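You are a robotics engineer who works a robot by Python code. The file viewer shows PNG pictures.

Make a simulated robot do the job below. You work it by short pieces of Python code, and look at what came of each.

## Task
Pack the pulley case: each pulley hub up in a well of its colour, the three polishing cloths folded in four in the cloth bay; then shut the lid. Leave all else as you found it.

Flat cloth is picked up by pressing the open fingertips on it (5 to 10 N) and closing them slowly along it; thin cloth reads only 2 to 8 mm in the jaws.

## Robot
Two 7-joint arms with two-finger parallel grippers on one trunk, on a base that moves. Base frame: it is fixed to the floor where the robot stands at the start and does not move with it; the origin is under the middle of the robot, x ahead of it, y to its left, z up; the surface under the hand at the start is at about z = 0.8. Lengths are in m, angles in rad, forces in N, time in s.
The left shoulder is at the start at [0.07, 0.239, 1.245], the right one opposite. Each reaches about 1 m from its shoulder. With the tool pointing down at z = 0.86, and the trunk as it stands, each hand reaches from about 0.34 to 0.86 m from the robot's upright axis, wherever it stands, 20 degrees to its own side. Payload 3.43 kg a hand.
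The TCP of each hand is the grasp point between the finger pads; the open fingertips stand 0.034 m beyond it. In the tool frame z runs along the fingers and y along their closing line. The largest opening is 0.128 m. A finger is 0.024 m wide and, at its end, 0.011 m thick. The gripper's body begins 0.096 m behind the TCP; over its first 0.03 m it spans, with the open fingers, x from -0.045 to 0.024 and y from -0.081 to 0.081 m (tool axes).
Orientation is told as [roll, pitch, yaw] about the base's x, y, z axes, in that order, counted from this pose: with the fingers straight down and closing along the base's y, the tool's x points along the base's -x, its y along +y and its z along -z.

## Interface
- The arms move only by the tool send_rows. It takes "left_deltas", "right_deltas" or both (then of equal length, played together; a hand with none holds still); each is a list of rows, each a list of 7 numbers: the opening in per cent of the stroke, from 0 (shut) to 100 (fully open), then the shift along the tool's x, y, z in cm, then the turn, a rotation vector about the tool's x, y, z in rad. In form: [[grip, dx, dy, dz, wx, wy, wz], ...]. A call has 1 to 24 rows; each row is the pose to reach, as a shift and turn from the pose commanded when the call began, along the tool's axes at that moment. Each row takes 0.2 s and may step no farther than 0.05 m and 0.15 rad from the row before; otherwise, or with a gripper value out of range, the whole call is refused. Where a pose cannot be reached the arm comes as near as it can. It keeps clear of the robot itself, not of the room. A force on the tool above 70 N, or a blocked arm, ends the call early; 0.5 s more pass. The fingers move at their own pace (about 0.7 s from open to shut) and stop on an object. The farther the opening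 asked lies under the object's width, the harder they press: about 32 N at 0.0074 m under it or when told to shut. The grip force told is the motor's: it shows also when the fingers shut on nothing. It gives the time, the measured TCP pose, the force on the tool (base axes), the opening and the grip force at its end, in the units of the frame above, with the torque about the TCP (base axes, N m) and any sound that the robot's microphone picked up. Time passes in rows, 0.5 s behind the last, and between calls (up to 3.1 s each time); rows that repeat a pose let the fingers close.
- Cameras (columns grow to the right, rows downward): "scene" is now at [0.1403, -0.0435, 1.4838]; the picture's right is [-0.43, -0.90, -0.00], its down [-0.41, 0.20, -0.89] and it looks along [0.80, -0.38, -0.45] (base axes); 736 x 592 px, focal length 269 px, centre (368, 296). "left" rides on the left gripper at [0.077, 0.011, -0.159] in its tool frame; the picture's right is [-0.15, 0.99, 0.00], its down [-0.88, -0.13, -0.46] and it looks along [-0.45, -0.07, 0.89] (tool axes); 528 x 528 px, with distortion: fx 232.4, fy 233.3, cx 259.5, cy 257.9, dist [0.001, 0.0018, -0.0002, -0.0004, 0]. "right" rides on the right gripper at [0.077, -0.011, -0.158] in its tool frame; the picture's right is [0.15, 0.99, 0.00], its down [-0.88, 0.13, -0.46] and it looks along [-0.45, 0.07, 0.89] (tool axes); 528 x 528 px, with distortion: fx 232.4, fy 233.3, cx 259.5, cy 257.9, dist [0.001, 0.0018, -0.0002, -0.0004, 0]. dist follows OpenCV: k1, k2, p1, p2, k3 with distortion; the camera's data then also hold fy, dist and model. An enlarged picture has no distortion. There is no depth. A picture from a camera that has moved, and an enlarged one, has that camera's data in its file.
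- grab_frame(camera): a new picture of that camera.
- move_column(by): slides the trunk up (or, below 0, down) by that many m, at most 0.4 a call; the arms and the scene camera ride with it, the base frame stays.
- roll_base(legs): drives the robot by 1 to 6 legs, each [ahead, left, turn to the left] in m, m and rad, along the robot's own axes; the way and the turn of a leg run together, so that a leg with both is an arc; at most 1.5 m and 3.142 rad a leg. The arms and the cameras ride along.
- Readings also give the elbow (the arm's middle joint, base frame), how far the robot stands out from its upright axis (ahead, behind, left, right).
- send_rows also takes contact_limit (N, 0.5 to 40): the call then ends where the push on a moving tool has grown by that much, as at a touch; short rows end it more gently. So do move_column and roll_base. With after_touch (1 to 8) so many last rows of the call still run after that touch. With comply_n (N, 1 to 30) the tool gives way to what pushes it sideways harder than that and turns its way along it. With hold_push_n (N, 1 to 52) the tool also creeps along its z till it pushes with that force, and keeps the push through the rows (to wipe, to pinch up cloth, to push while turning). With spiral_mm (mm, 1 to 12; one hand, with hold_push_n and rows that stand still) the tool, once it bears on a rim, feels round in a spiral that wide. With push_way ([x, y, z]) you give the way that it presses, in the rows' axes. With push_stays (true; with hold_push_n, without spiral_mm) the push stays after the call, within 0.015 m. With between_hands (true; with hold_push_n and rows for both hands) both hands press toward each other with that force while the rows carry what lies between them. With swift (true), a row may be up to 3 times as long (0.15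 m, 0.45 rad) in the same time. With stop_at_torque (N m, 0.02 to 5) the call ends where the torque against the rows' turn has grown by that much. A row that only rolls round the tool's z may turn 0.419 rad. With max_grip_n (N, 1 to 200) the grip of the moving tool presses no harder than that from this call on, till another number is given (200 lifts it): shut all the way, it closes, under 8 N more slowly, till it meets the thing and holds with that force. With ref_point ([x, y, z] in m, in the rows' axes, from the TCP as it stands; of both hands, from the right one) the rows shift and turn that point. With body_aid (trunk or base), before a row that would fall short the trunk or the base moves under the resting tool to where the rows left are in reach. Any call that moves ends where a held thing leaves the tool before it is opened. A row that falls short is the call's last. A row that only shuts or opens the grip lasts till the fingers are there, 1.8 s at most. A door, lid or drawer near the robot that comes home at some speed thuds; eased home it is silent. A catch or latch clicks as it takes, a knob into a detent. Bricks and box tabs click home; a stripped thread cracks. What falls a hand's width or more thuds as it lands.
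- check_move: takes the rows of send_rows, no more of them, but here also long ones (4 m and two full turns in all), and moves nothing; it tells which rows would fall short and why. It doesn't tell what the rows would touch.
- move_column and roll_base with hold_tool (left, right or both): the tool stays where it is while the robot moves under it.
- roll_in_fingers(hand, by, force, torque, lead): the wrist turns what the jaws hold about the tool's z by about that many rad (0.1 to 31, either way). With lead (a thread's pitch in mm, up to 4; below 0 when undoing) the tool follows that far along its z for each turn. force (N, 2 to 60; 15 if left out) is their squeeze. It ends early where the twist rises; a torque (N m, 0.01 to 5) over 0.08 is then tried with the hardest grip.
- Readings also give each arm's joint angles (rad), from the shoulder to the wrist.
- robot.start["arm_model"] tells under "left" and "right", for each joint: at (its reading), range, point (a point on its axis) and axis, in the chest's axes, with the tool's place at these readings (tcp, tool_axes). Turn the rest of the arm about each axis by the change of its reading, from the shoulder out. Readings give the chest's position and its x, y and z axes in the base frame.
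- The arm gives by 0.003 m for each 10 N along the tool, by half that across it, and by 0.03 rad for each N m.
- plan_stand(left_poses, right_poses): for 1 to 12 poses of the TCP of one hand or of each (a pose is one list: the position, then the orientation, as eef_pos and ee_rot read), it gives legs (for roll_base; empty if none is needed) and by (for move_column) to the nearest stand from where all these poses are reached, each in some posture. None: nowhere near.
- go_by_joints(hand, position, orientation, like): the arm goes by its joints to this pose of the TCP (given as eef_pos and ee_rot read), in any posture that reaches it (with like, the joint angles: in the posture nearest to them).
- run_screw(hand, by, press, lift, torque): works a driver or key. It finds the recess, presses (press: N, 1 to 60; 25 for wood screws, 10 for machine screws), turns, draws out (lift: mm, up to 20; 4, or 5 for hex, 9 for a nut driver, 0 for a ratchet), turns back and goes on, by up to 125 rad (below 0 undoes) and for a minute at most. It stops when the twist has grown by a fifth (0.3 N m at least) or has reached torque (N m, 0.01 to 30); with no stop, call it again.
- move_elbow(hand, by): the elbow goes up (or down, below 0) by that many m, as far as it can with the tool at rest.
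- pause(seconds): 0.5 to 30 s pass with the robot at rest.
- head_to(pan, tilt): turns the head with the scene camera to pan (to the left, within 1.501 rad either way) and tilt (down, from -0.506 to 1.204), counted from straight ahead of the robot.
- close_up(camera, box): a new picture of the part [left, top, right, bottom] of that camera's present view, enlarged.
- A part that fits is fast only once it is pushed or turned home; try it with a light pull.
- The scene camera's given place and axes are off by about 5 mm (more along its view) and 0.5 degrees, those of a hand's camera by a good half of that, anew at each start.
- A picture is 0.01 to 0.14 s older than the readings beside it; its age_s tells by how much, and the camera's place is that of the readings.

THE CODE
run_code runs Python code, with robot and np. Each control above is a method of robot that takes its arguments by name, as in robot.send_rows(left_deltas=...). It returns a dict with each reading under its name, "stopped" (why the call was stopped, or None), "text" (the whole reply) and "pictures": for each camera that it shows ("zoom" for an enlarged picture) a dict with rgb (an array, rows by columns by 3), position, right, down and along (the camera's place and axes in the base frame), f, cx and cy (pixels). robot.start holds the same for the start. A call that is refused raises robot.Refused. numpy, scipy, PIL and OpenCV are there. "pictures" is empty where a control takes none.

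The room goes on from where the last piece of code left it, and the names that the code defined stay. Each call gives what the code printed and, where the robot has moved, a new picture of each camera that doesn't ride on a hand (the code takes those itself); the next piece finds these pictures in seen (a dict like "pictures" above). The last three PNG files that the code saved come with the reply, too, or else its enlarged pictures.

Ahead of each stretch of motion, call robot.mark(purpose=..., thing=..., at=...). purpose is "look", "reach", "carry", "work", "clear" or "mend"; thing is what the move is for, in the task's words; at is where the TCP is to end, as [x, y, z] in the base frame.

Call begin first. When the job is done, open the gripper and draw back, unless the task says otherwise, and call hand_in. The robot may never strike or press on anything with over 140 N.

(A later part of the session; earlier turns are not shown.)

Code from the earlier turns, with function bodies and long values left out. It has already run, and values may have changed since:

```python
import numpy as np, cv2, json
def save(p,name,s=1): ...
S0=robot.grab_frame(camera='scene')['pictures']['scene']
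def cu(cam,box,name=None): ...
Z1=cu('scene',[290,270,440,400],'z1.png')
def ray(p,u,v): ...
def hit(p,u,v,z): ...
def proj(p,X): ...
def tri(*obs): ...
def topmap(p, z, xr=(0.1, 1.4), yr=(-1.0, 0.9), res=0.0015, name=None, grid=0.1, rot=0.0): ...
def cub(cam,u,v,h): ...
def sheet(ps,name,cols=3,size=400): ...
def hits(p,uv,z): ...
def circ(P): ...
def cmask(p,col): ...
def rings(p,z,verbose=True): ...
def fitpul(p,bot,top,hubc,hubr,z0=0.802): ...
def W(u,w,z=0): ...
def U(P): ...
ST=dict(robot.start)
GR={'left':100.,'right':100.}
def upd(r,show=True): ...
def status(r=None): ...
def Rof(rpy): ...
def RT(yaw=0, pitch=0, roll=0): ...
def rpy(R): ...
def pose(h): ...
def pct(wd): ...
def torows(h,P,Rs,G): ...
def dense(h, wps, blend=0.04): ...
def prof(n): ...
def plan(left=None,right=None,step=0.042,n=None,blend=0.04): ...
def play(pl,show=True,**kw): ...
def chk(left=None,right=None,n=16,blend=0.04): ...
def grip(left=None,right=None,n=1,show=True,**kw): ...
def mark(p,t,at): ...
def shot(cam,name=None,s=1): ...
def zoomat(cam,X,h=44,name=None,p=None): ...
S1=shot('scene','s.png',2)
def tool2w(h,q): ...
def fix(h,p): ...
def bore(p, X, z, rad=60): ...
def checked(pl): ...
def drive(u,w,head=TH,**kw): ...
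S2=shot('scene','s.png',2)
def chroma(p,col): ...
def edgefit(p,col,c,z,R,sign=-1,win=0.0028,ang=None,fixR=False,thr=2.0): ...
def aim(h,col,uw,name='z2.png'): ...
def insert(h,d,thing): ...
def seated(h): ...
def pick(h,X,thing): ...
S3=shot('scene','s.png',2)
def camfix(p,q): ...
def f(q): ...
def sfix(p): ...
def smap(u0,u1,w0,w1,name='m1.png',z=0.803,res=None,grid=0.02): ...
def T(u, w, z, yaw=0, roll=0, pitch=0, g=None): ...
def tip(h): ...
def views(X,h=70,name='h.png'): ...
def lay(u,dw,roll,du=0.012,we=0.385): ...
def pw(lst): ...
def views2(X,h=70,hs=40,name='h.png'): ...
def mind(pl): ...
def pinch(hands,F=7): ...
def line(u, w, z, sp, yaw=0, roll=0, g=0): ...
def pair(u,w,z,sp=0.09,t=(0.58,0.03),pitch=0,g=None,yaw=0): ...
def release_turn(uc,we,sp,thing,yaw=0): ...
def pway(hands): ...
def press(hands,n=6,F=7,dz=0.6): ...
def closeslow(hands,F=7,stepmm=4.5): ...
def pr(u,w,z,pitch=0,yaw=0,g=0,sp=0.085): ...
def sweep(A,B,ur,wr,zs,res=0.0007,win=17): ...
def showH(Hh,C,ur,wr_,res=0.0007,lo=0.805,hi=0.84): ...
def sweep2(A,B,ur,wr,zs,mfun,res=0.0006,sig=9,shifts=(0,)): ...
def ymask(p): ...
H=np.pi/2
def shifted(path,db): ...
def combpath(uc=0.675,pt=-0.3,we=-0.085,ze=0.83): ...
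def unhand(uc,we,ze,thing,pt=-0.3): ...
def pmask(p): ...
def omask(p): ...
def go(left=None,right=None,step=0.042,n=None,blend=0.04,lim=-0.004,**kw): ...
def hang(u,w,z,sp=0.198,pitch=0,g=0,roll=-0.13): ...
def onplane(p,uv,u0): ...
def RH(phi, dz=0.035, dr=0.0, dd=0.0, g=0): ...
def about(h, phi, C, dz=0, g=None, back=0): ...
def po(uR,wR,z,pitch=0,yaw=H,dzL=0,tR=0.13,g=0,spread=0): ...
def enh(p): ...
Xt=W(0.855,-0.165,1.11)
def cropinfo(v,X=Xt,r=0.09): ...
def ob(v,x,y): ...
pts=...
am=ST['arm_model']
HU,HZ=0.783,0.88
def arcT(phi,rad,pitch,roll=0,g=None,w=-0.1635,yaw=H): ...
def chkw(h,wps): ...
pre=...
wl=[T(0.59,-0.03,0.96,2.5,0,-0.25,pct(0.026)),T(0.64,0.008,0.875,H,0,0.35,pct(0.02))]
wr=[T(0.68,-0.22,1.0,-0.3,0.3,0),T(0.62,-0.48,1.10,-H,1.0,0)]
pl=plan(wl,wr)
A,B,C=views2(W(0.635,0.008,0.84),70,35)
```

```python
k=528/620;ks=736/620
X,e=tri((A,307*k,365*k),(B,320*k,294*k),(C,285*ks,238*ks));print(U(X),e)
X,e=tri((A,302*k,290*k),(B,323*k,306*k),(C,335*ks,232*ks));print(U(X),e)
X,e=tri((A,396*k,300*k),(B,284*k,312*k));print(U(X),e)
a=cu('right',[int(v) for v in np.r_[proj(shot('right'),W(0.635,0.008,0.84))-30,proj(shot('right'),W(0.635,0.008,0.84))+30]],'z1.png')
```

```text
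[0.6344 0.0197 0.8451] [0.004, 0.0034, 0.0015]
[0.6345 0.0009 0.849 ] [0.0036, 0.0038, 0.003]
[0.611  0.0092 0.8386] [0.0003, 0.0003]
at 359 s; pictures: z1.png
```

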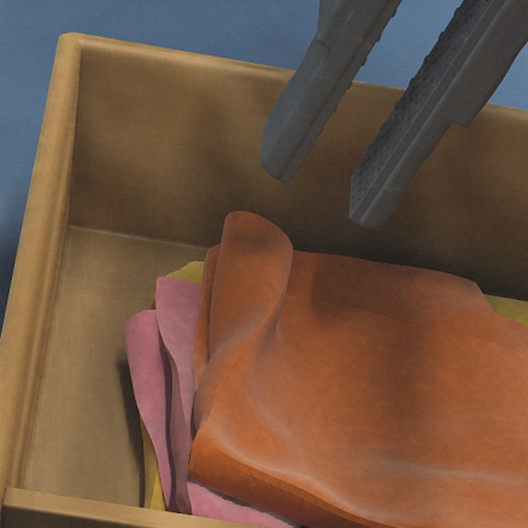

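```python
w1=T(0.632,0.008,0.834,H,0,0.35,pct(0.02))
mark('mend','orange polishing cloth',w1[0])
r=go(left=[T(0.640,0.008,0.85,H,0,0.35),w1],blend=0.01)
r=grip(left=0)
A,B,C=views2(W(0.635,0.008,0.84),70,35)
```

```text
l uwz [0.6434 0.0073 0.8658] rpy [ 0.346 -0.002  1.569] F [-0.9  0.4  1. ] w 0.0201 gf 0.0
r uwz [ 0.6192 -0.5087  1.1187] rpy [ 0.005  0.998 -1.567] F [-0.9 -1.8  0.8] w 0.0331 gf 0.1
  > left_mean force: [-1.01, 0.37, 0.78]
  > right_mean force: [-1.12, -1.97, 0.83]
l uwz [0.644  0.0078 0.8656] rpy [0.349 0.002 1.569] F [-1.   0.4  0.8] w 0.0023 gf 7.3
r uwz [ 0.6192 -0.5087  1.1187] rpy [ 0.005  0.998 -1.567] F [-1.  -1.7  0.9] w 0.0331 gf 0.0
at 365 s; pictures: scene, h.png
```

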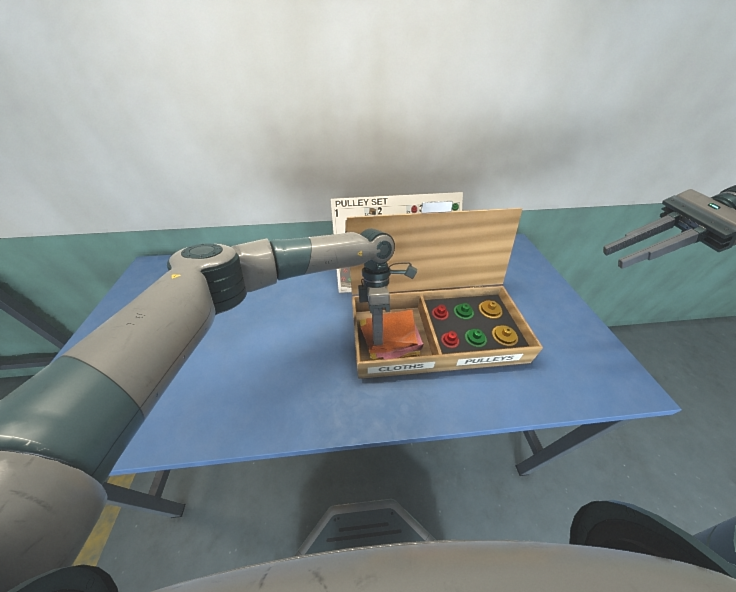

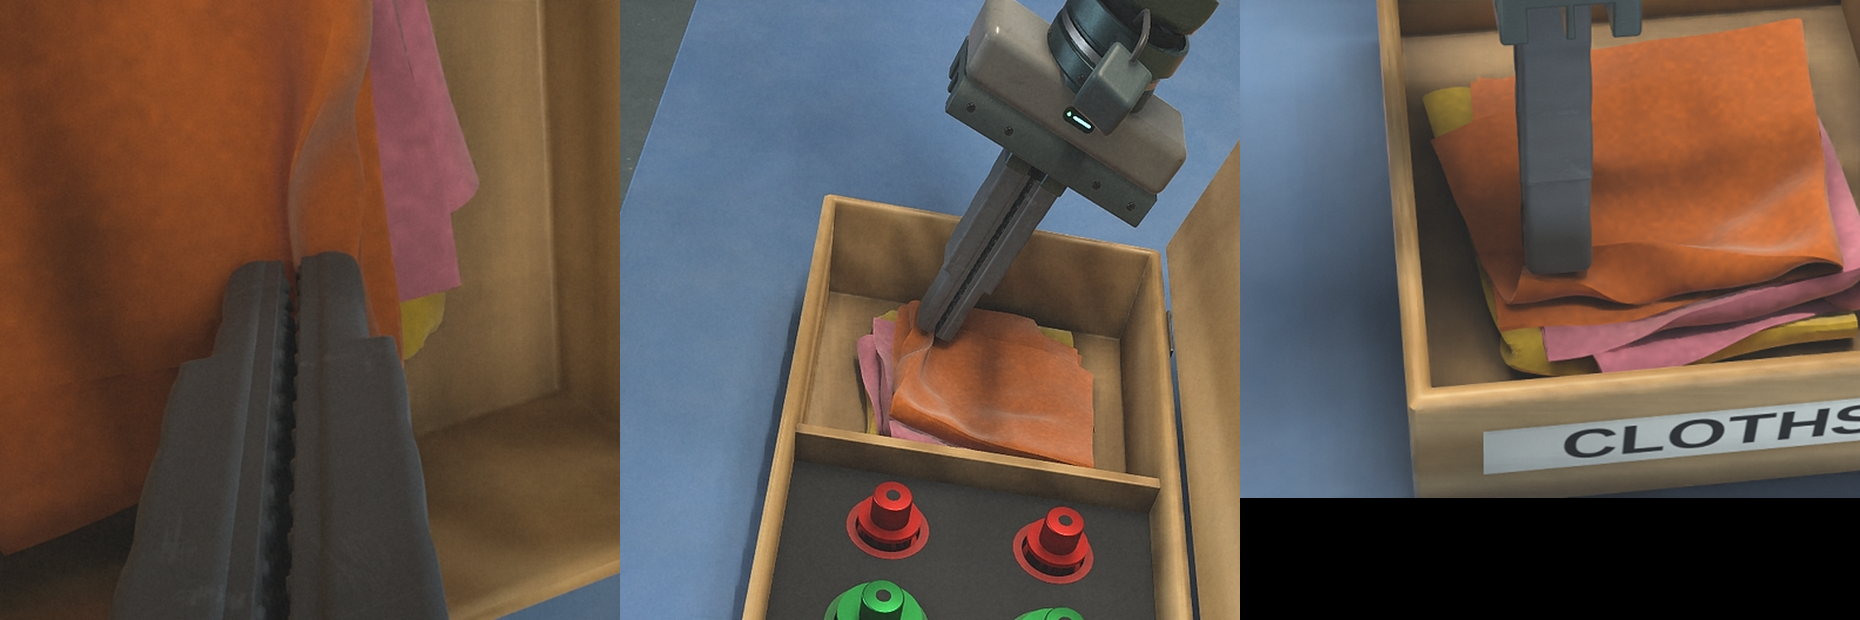

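```python
w1=T(0.594,0.013,0.836,H,0,0.5)
mark('mend','orange polishing cloth',w1[0])
r=go(left=[T(0.615,0.010,0.846,H,0,0.43),w1],blend=0.02,step=0.012)
A,B,C=views2(W(0.66,0.0,0.83),130,42)
```

```text
l uwz [0.61   0.0131 0.8662] rpy [0.497 0.    1.569] F [-0.7  0.   0.7] w 0.0023 gf 7.1
r uwz [ 0.6192 -0.5087  1.1187] rpy [ 0.005  0.998 -1.567] F [-1.  -2.2  1. ] w 0.0331 gf 0.1
at 367 s; pictures: scene, h.png
```

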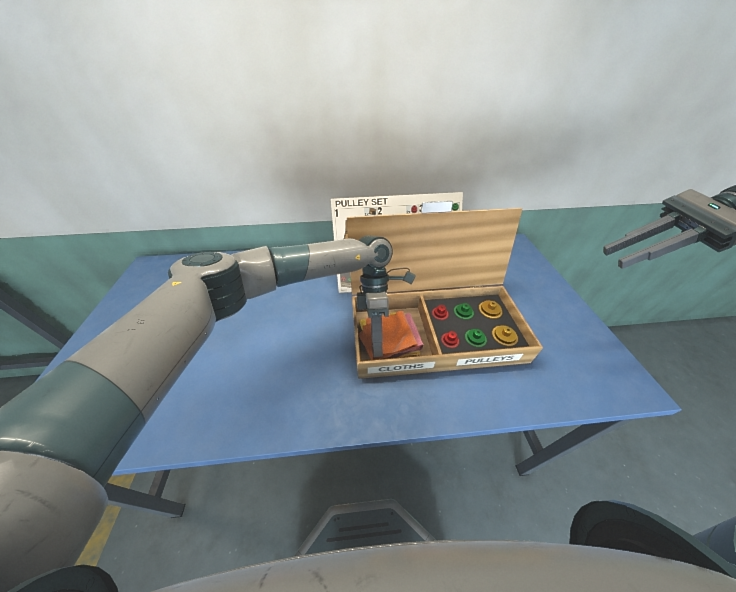

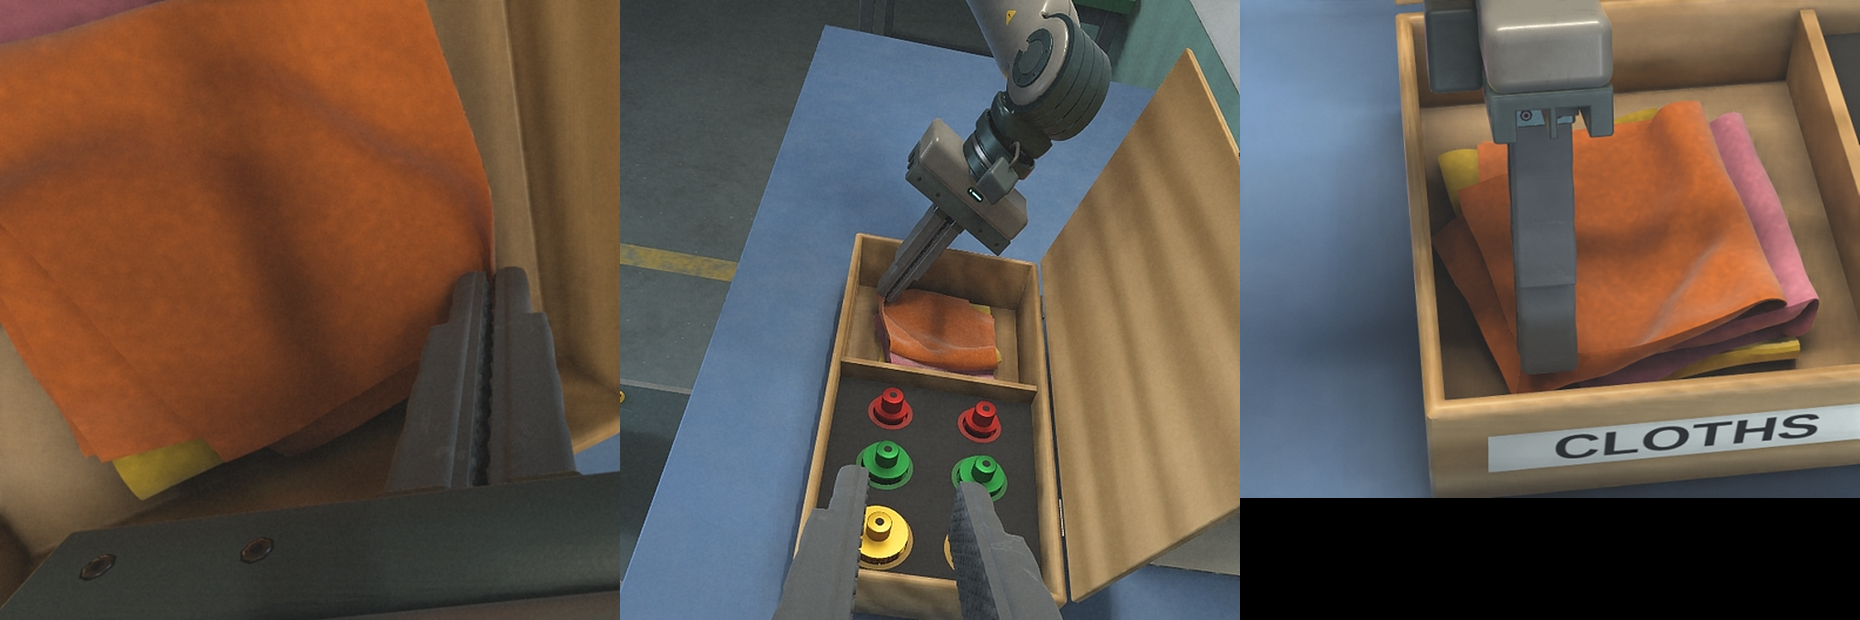

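```python
for n_,o in {'B':((100,462),(1478-1240,145)),'T':((222,458),(1461-1240,194)),'IT':((287,456),(1434-1240,240))}.items():
    X,e=tri((A,o[0][0]*k,o[0][1]*k),(C,o[1][0]*ks,o[1][1]*ks));print(n_,U(X),e)
a=shot('left','l.png',2)
z=zoomat('right',W(0.66,0.0,0.83),44,'z2.png')
z3=zoomat('scene',W(0.66,-0.02,0.83),40,'z3.png')
```

```text
B [0.7352 0.0321 0.8146] [0.0004, 0.0004]
T [0.7012 0.0439 0.82  ] [0.0003, 0.0003]
IT [0.6817 0.059  0.8106] [0.0004, 0.0004]
at 367 s; pictures: l.png, z2.png, z3.png
```

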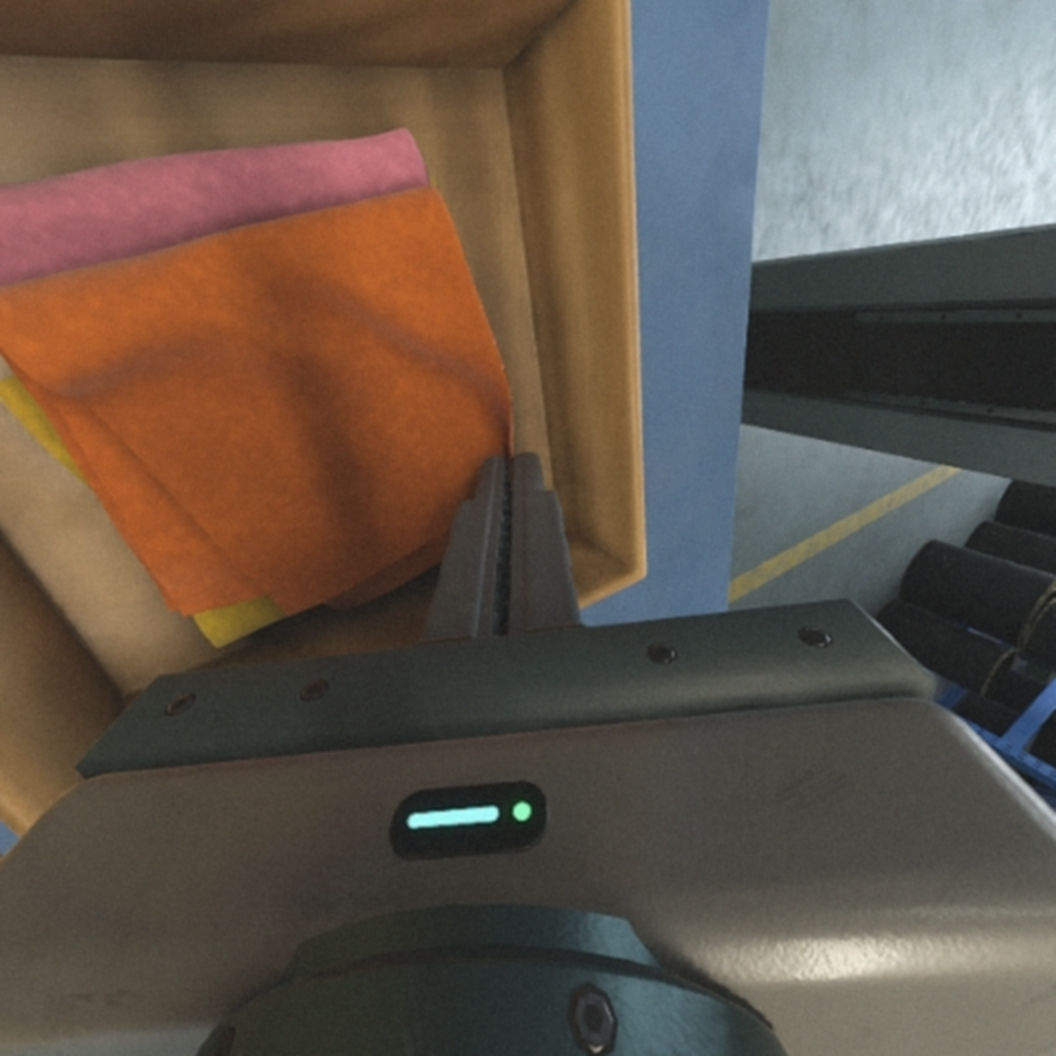

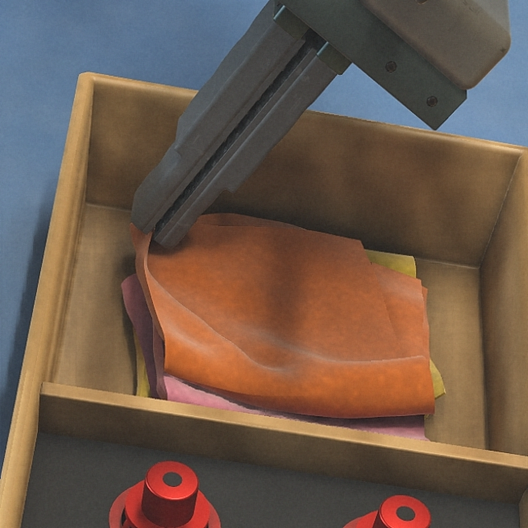

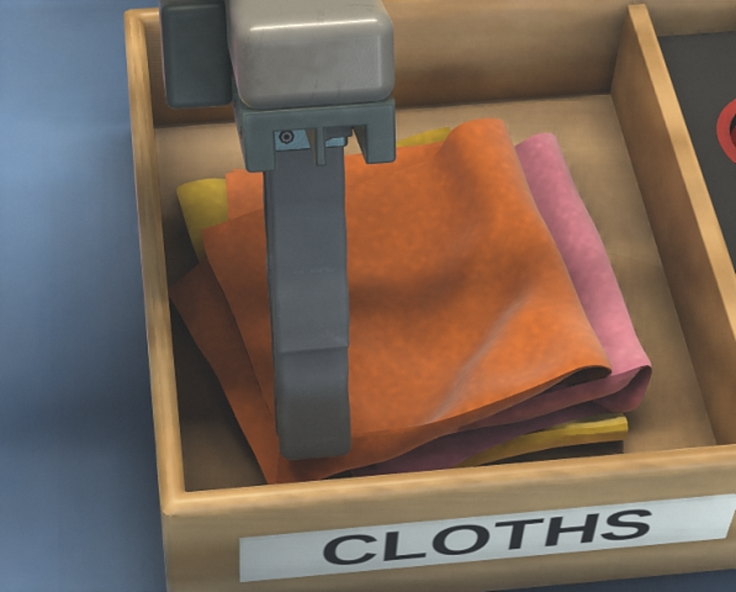

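```python
w1=T(0.611,0.008,0.832,H,0,-0.3)
mark('mend','orange polishing cloth',w1[0])
r=go(left=[T(0.597,0.012,0.832,H,0,0.0),w1],blend=0.01,step=0.025)
A,B,C=views2(W(0.66,0.0,0.83),130,42)
z=zoomat('right',W(0.66,0.0,0.83),44,'z2.png')
```

```text
l uwz [0.6009 0.0075 0.8646] rpy [-0.298  0.002  1.573] F [0.4 0.  0. ] w 0.0023 gf 6.7
r uwz [ 0.6192 -0.5086  1.1187] rpy [ 0.005  0.998 -1.567] F [-1.2 -1.9  0.5] w 0.0331 gf 0.1
at 370 s; pictures: scene, h.png, z2.png
```

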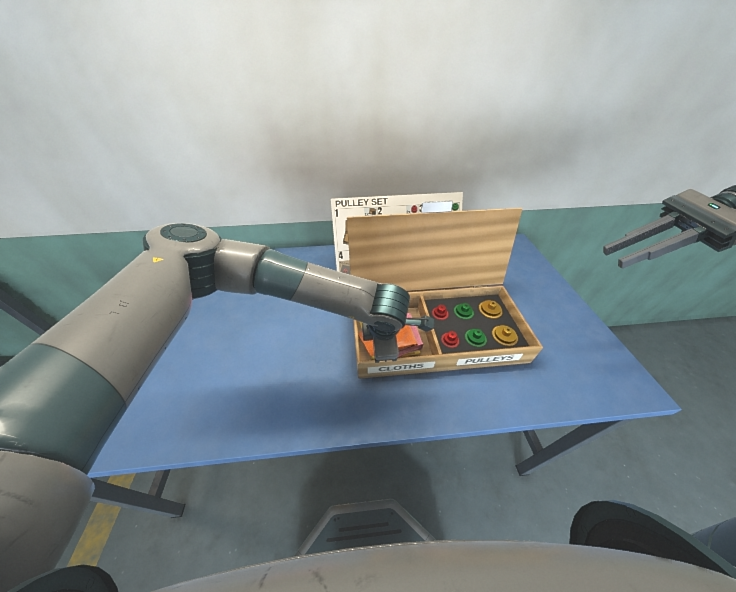

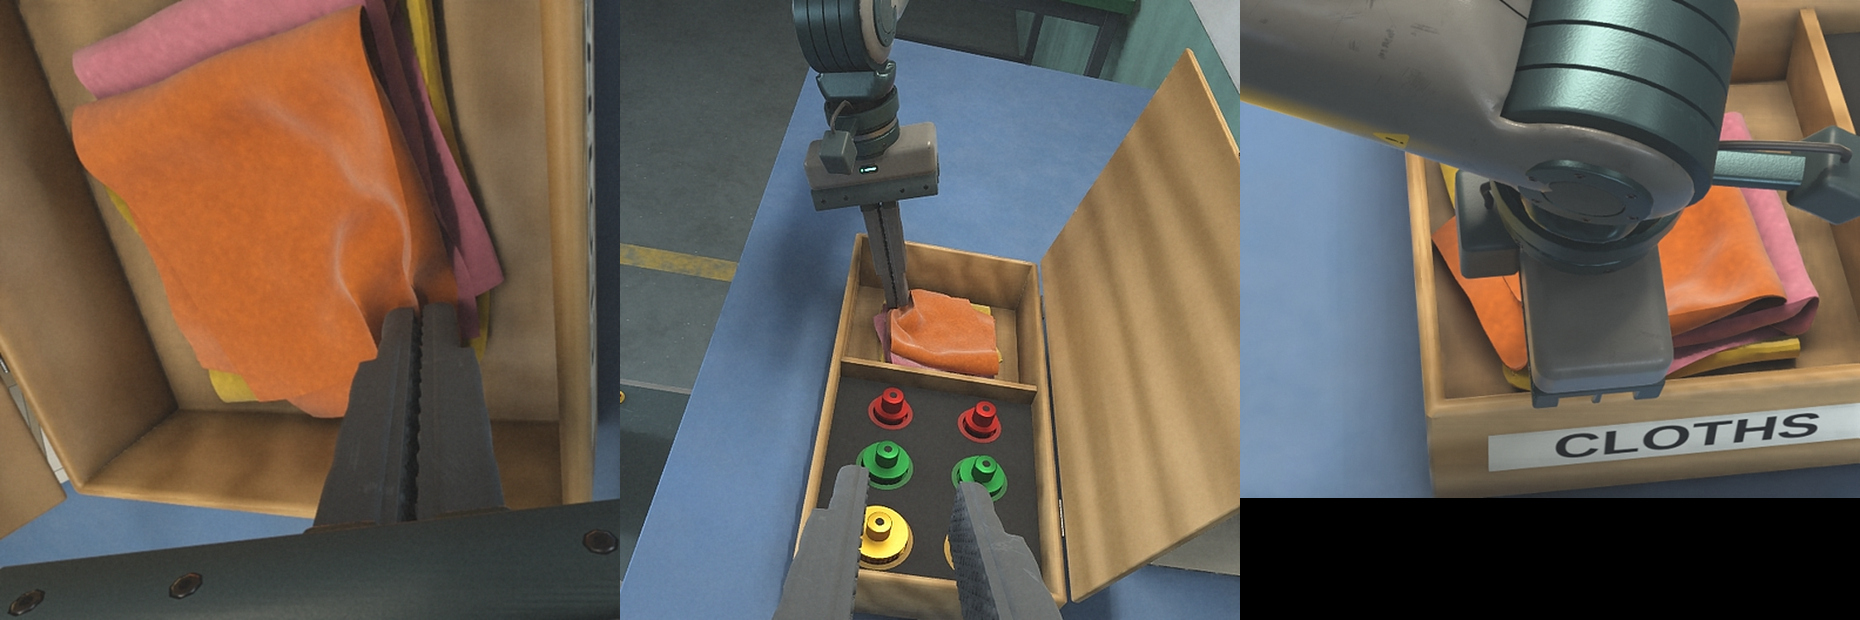

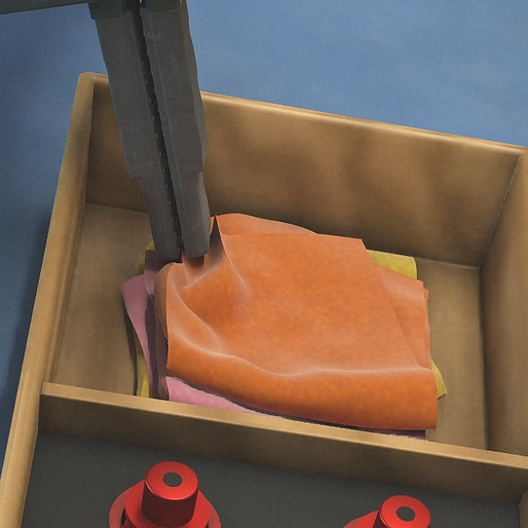

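```python
w1=T(0.672,0.070,0.895,0.0,0,0.0,pct(0.03))
mark('mend','orange polishing cloth',w1[0])
r=grip(left=pct(0.014),show=False)
wl=[T(0.606,0.008,0.86,H,0,-0.25,pct(0.014)),T(0.615,0.015,0.895,1.3,0,-0.15,pct(0.018)),w1]
r=go(left=wl,blend=0.02)
A,B,C=views2(W(0.68,0.03,0.82),100,42)
z=zoomat('right',W(0.66,0.0,0.83),44,'z2.png')
z=zoomat('left',W(0.68,0.04,0.815),50,'z1.png')
```

```text
l uwz [0.6715 0.07   0.9295] rpy [ 0.     0.    -0.005] F [-0.3 -0.2  0.1] w 0.0304 gf 0.1
r uwz [ 0.6192 -0.5086  1.1187] rpy [ 0.005  0.998 -1.567] F [-1.5 -2.2  0.4] w 0.0331 gf 0.0
at 379 s; pictures: scene, h.png, z2.png, z1.png
```

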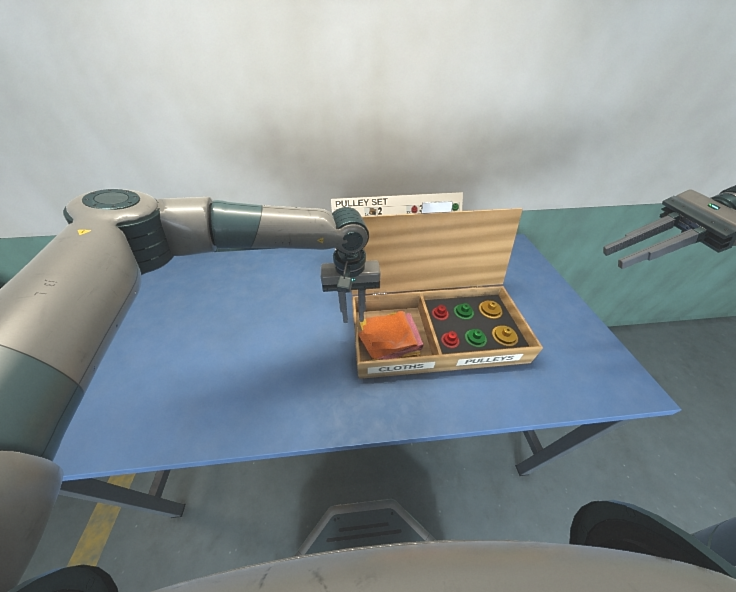

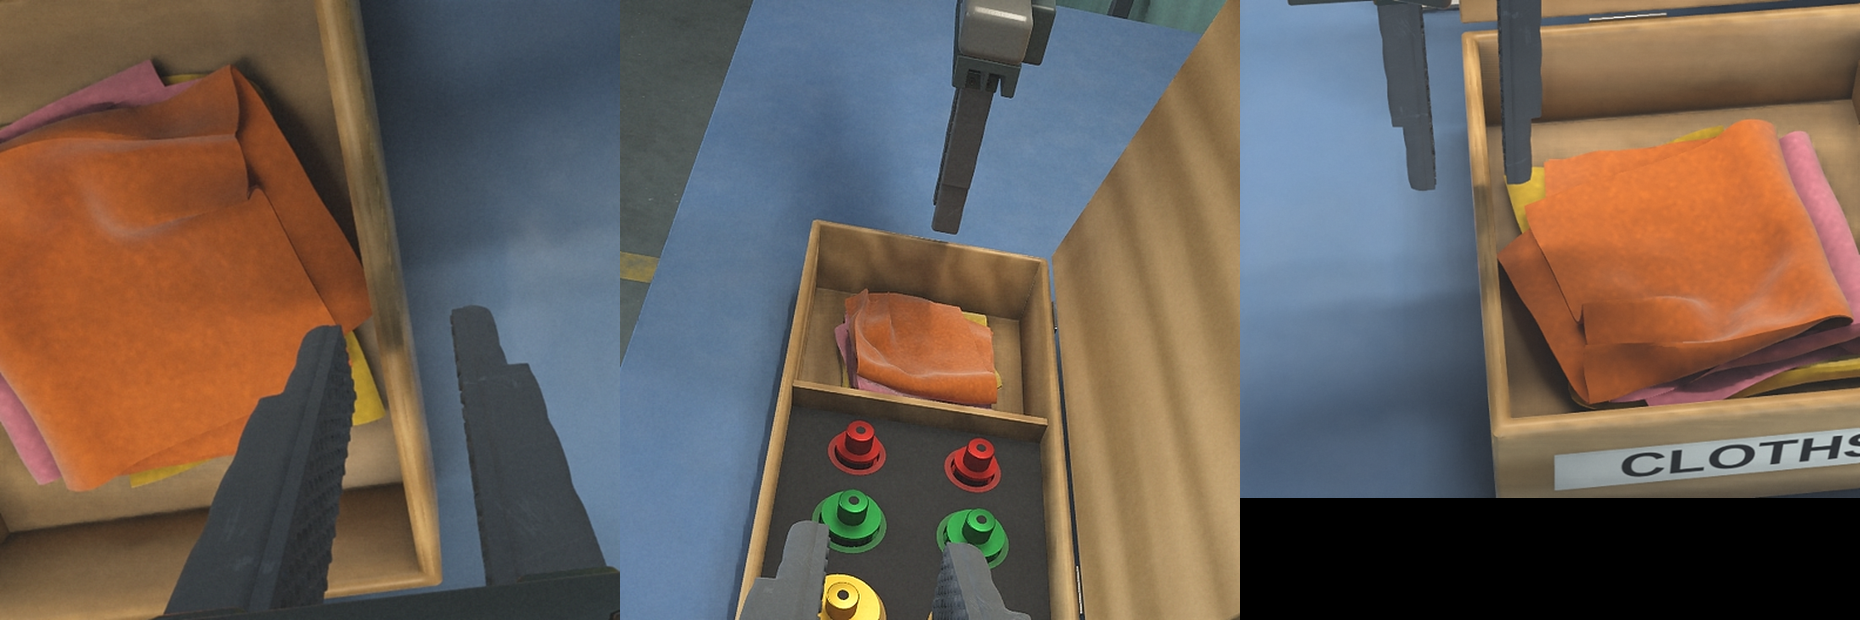

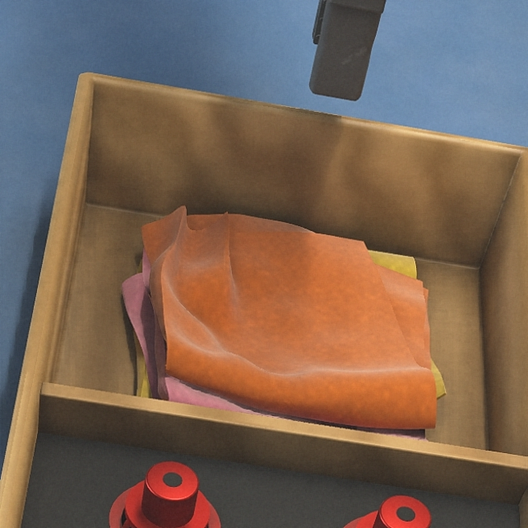

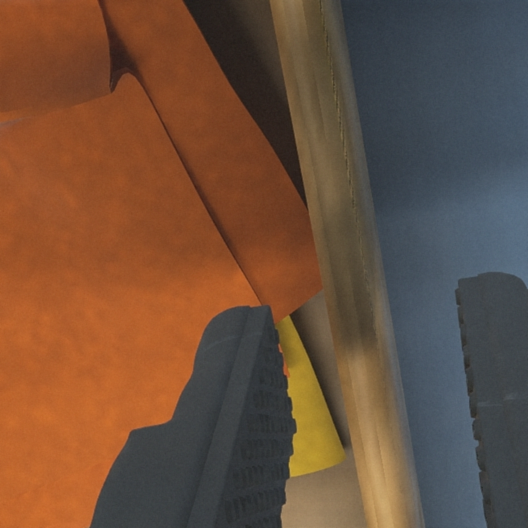

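```python
for n_,o in {'IT':((372,305),(1498-1240,259)),'Ycorner':((384,420),(1505-1240,170)),'rim back-left inner':((416,568),(1479-1240,46)),'pleat':((252,189),(1578-1240,322)),'crest':((236,137),(1586-1240,346)),'lobe':((232,66),(1586-1240,402))}.items():
    X,e=tri((A,o[0][0]*k,o[0][1]*k),(C,o[1][0]*ks,o[1][1]*ks));print(n_,U(X),e)
zf=fix('left',z)
print('wall inner top',[U(hit(zf,u,v,0.877)) for u,v in((270,0),(305,210),(322,290),(362,528))])
print('wall outer top',[U(hit(zf,u,v,0.877)) for u,v in((343,0),(385,290),(421,528))])
print('yellow edge',[U(hit(zf,u,v,0.808)) for u,v in((290,318),(320,390),(345,460))])
print('IT edge',[U(hit(zf,u,v,0.811)) for u,v in((183,0),(250,112),(305,208),(320,290),(290,315))])
print('T edge',[U(hit(zf,u,v,0.82)) for u,v in((140,82),(200,190),(260,303))])
print('finger inner corner',U(hit(zf,270,306,0.8955)),U(hit(zf,458,280,0.8955)),tip('left'))
```

```text
IT [0.6828 0.0573 0.8092] [0.0025, 0.0025]
Ycorner [0.7325 0.052  0.8157] [0.0006, 0.0006]
rim back-left inner [0.7623 0.061  0.8781] [0.0012, 0.0012]
pleat [0.6281 0.0248 0.8309] [0.0013, 0.0013]
crest [0.6107 0.024  0.8368] [0.0002, 0.0002]
lobe [0.5899 0.0258 0.8242] [0.0005, 0.0005]
wall inner top [array([0.6144, 0.0618, 0.877 ]), array([0.6496, 0.061 , 0.877 ]), array([0.6647, 0.0613, 0.877 ]), array([0.7152, 0.0603, 0.877 ])]
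wall outer top [array([0.6162, 0.0735, 0.877 ]), array([0.6664, 0.0726, 0.877 ]), array([0.717 , 0.0719, 0.877 ])]
yellow edge [array([0.6942, 0.0448, 0.808 ]), array([0.7142, 0.0486, 0.808 ]), array([0.7346, 0.0514, 0.808 ])]
IT edge [array([0.6185, 0.0364, 0.811 ]), array([0.6438, 0.0457, 0.811 ]), array([0.6671, 0.0538, 0.811 ]), array([0.6872, 0.0536, 0.811 ]), array([0.6923, 0.0454, 0.811 ])]
T edge [array([0.6323, 0.0251, 0.82  ]), array([0.6571, 0.0325, 0.82  ]), array([0.6851, 0.0404, 0.82  ])]
finger inner corner [0.6597 0.0542 0.8955] [0.6601 0.0858 0.8955] [0.6715 0.07   0.8955]
at 379 s; pictures: none, as the robot has not moved
```

```python
w1=T(0.675,0.0732,0.803,0,0,0)
mark('mend','orange polishing cloth',w1[0])
r=go(left=[T(0.675,0.0732,0.88,0,0,0),T(0.675,0.0732,0.822,0,0,0)],blend=0.01,step=0.025,show=False)
r=go(left=[w1],step=0.004,contact_limit=3)
print(r['stopped'],tip('left'))
A,B,C=views2(W(0.68,0.04,0.815),90,32)
```

```text
STOPPED: stopped in row 7 (left hand): the force on the tool changed by as much as was asked; the commanded pose now lies on the row's line, as far along as the tool got
l uwz [0.6758 0.073  0.8435] rpy [0.002 0.002 0.002] F [0.1 0.4 1.6] w 0.0304 gf 0.2
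r uwz [ 0.6193 -0.5087  1.1185] rpy [ 0.005  0.998 -1.567] F [-1.5 -1.9  0.8] w 0.0331 gf 0.1
stopped in row 7 (left hand): the force on the tool changed by as much as was asked; the commanded pose now lies on the row's line, as far along as the tool got [0.6757 0.073  0.8095]
at 383 s; pictures: scene, h.png
```

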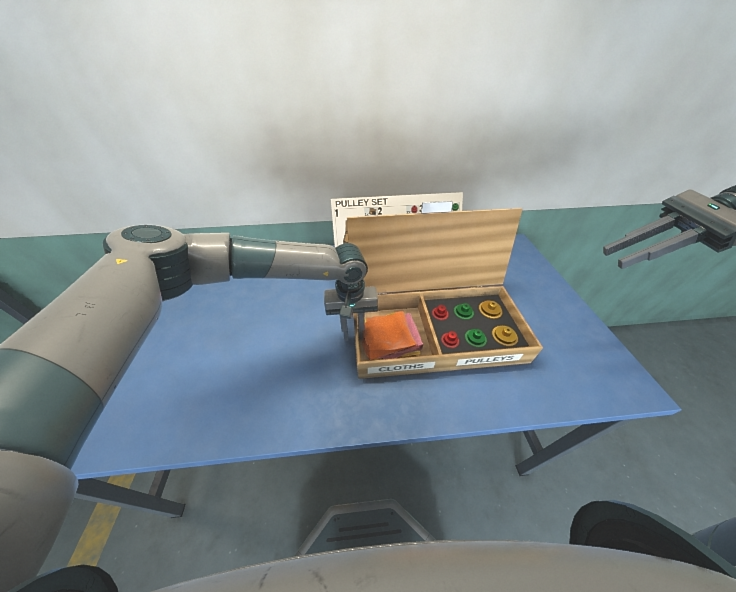

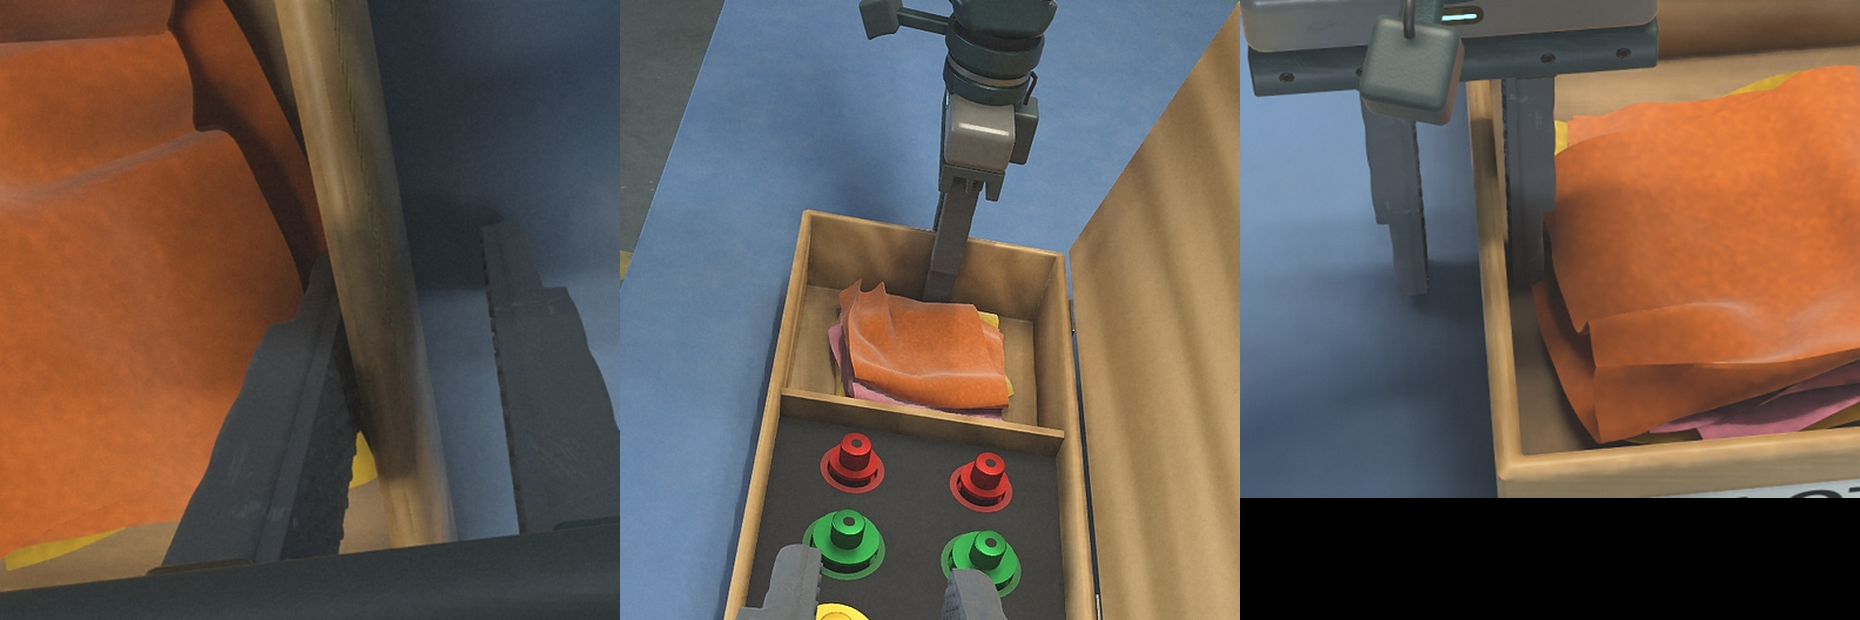

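```python
mark('mend','orange polishing cloth',T(0.703,0.0725,0.809)[0])
f=np.r_[0,0,prof(9)]
rows=[[GR['left'],-2.7*t,-0.05*t,0,0,0,0] for t in f]
r=upd(robot.send_rows(left_deltas=rows,hold_push_n=3.5))
print(tip('left'))
A,B,C=views2(W(0.68,0.03,0.815),130,36)
z=zoomat('right',W(0.66,0.0,0.83),44,'z2.png')
```

```text
l uwz [0.701  0.0733 0.8432] rpy [0.    0.003 0.   ] F [-3.1  1.   3.2] w 0.0304 gf 0.1
r uwz [ 0.619  -0.5086  1.1189] rpy [ 0.005  0.998 -1.567] F [-1.7 -1.7  0.8] w 0.0331 gf 0.1
[0.7009 0.0733 0.8092]
at 385 s; pictures: scene, h.png, z2.png
```

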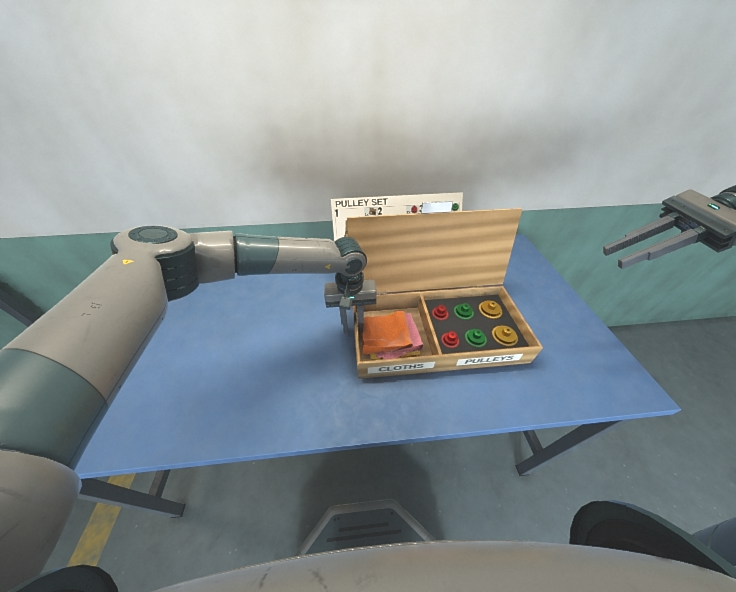

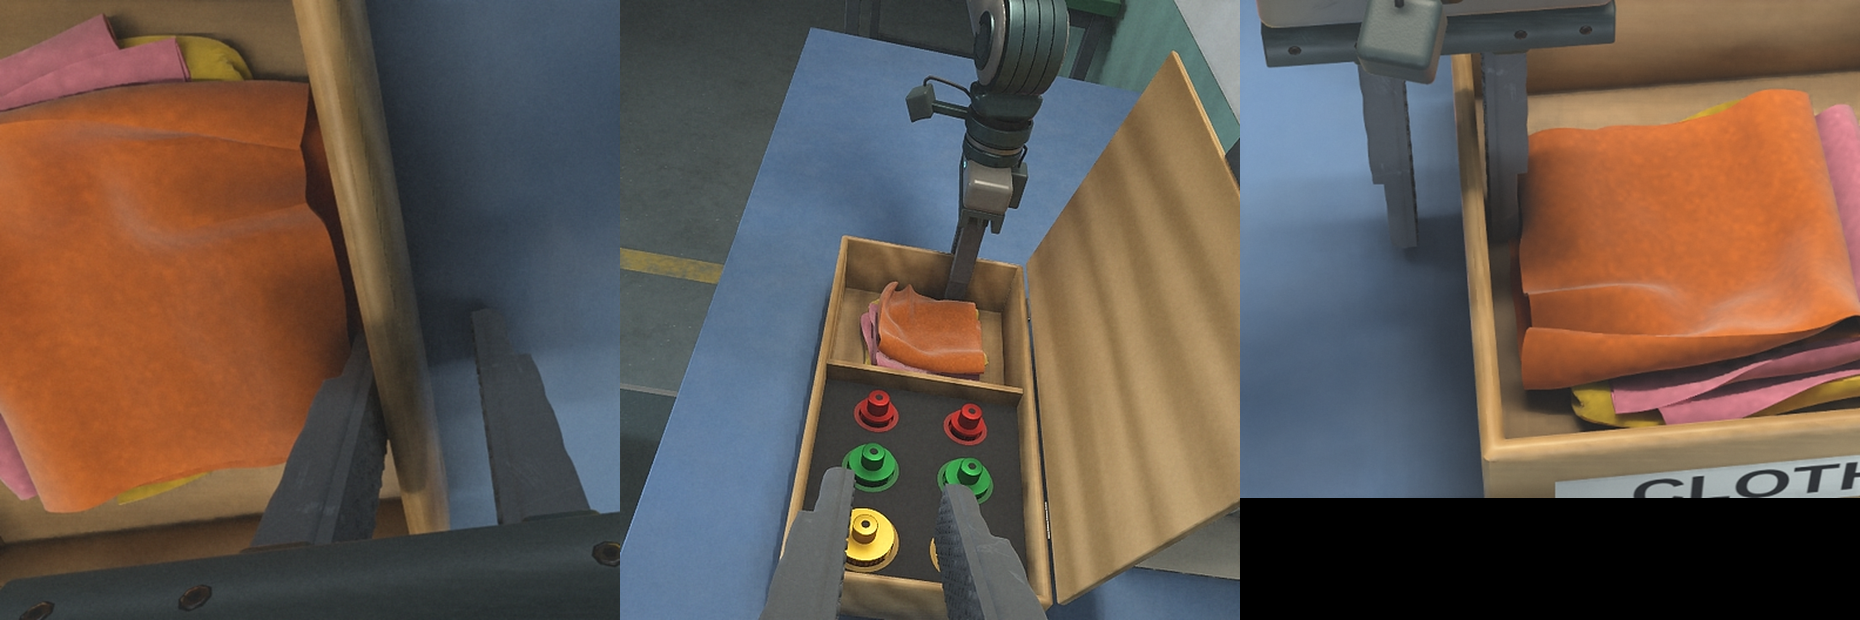

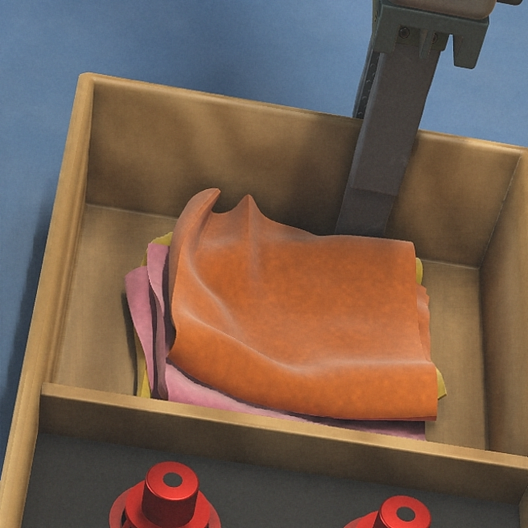

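```python
w1=T(0.69,0.07,0.93,0,0,0)
mark('clear','orange polishing cloth',w1[0])
r=go(left=[T(0.700,0.0738,0.89,0,0,0),w1],blend=0.015,step=0.025)
A,B,C=views2(W(0.68,0.0,0.82),90,40)
z2=zoomat('right',W(0.67,0.0,0.83),44,'z2.png')
z3=zoomat('scene',W(0.67,-0.02,0.83),40,'z3.png')
```

```text
l uwz [0.6911 0.0696 0.9625] rpy [0.002 0.    0.004] F [-0.1  0.4 -0.6] w 0.0304 gf 0.0
r uwz [ 0.6193 -0.5086  1.1187] rpy [ 0.005  0.998 -1.567] F [-1.3 -1.7  0.9] w 0.0331 gf 0.1
at 387 s; pictures: scene, h.png, z2.png, z3.png
```

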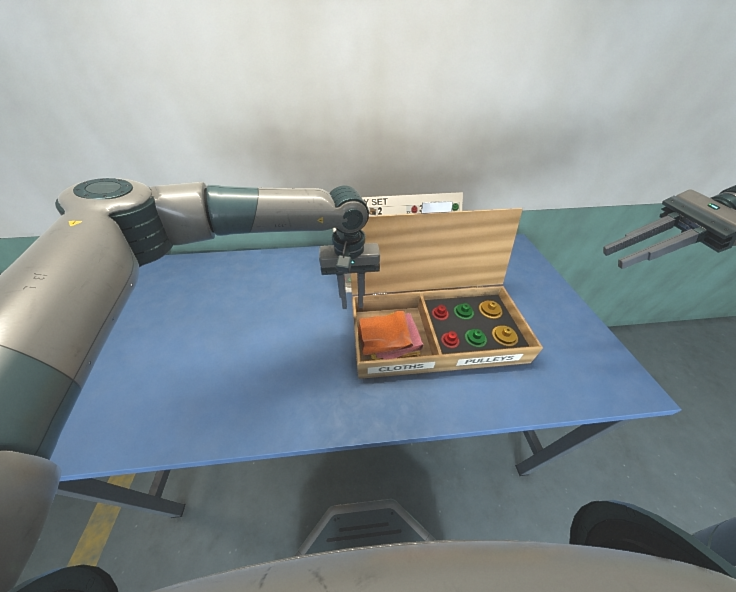

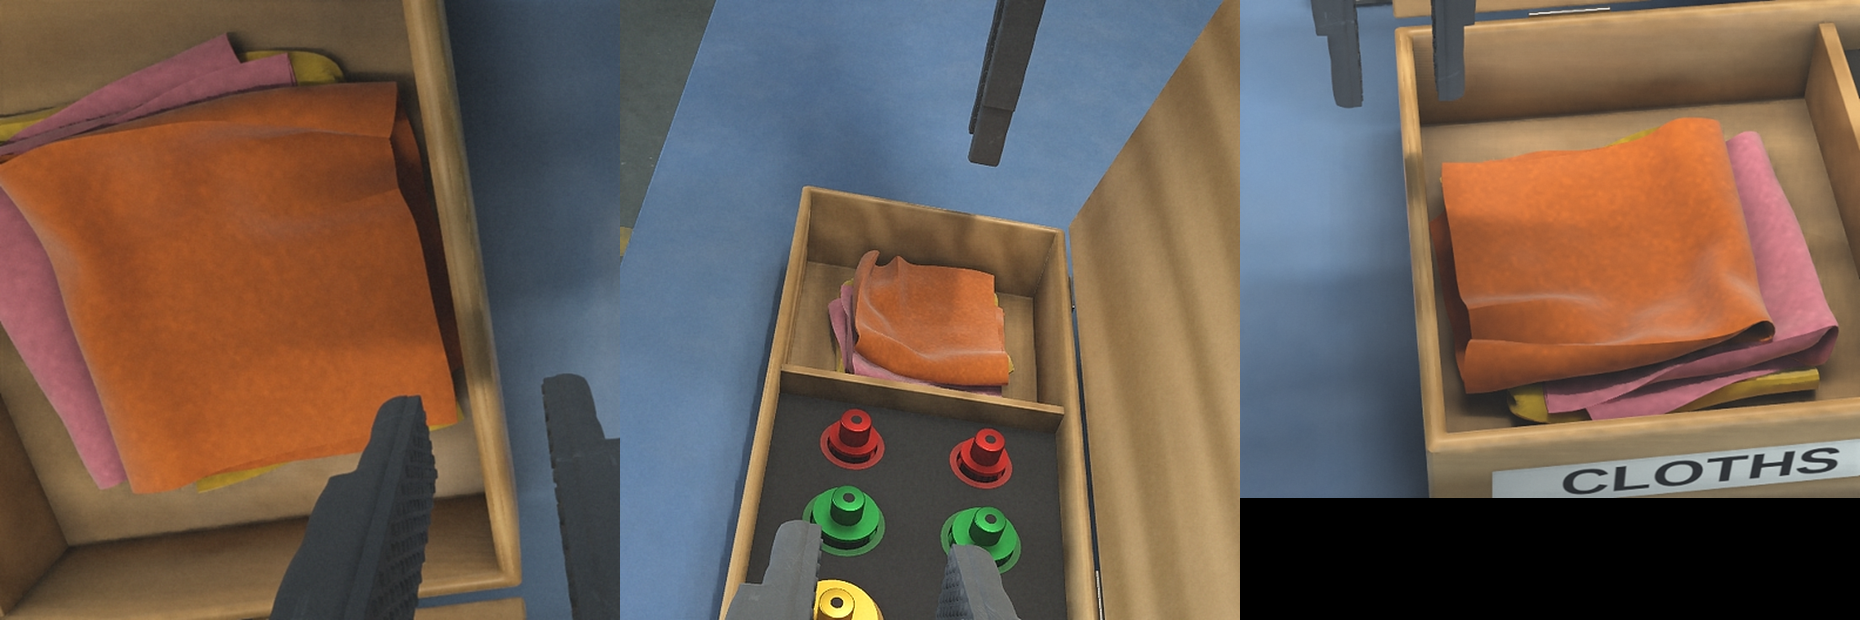

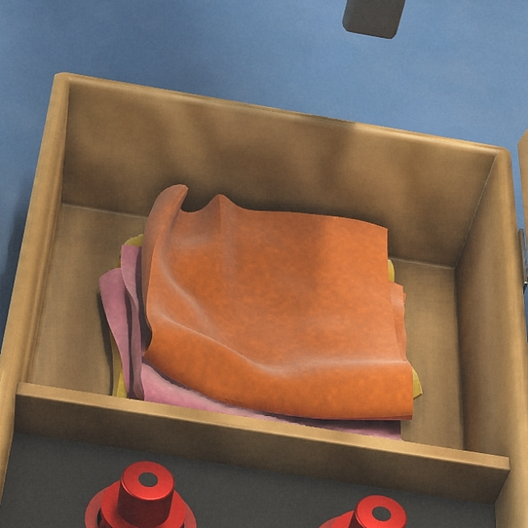

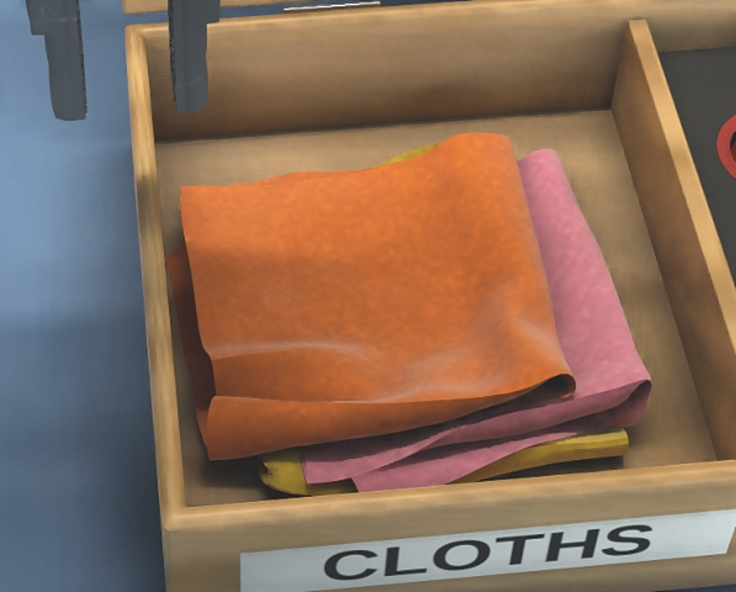

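```python
for n_,o in {'T':((458,424),(1442-1240,164)),'IT':((463,355),(1430-1240,222)),'crest':((392,138),(1467-1240,340))}.items():
    X,e=tri((A,o[0][0]*k,o[0][1]*k),(C,o[1][0]*ks,o[1][1]*ks));print(n_,U(X),e)
pre=[T(0.70,-0.03,1.08,0.8,0,-0.1),T(0.76,-0.13,1.17,H,0,-0.2)]
for roll in (0,-0.3):
    chkw('left',pre+[arcT(105,0.27,-0.2,roll)]+[arcT(ph,0.235,np.interp(ph,[0,105],[-1.0,-0.2]),roll) for ph in (105,90,75,60,45,30,15,0)])
rr=shot('right','r.png',1.8)
zt=zoomat('scene',W(0.85,-0.165,1.11),30,'z3.png')
zr=zoomat('right',W(0.85,-0.165,1.11),44,'z2.png')
```

```text
T [0.7293 0.0512 0.8256] [0.0006, 0.0006]
IT [0.7055 0.0578 0.8124] [0.0017, 0.0017]
crest [0.6228 0.0477 0.8349] [0.0005, 0.0005]
left hand would fall short: row 3, 4, 5, 9, 11 (row 3: joint 2 at its end (1 is at the shoulder); short by 0.079 m and 0.0 rad; the last pose is in reach with the trunk moved by -0.55 m; with body_aid the robot looks for a place from which the rows are in reach)
left hand would fall short: row 3 (row 3: joint 2 at its end (1 is at the shoulder); short by 0.022 m and 0.052 rad; another posture of the arm reaches the last pose; with body_aid the robot looks for a place from which the rows are in reach)
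at 387 s; pictures: scene, r.png, z3.png, z2.png
```

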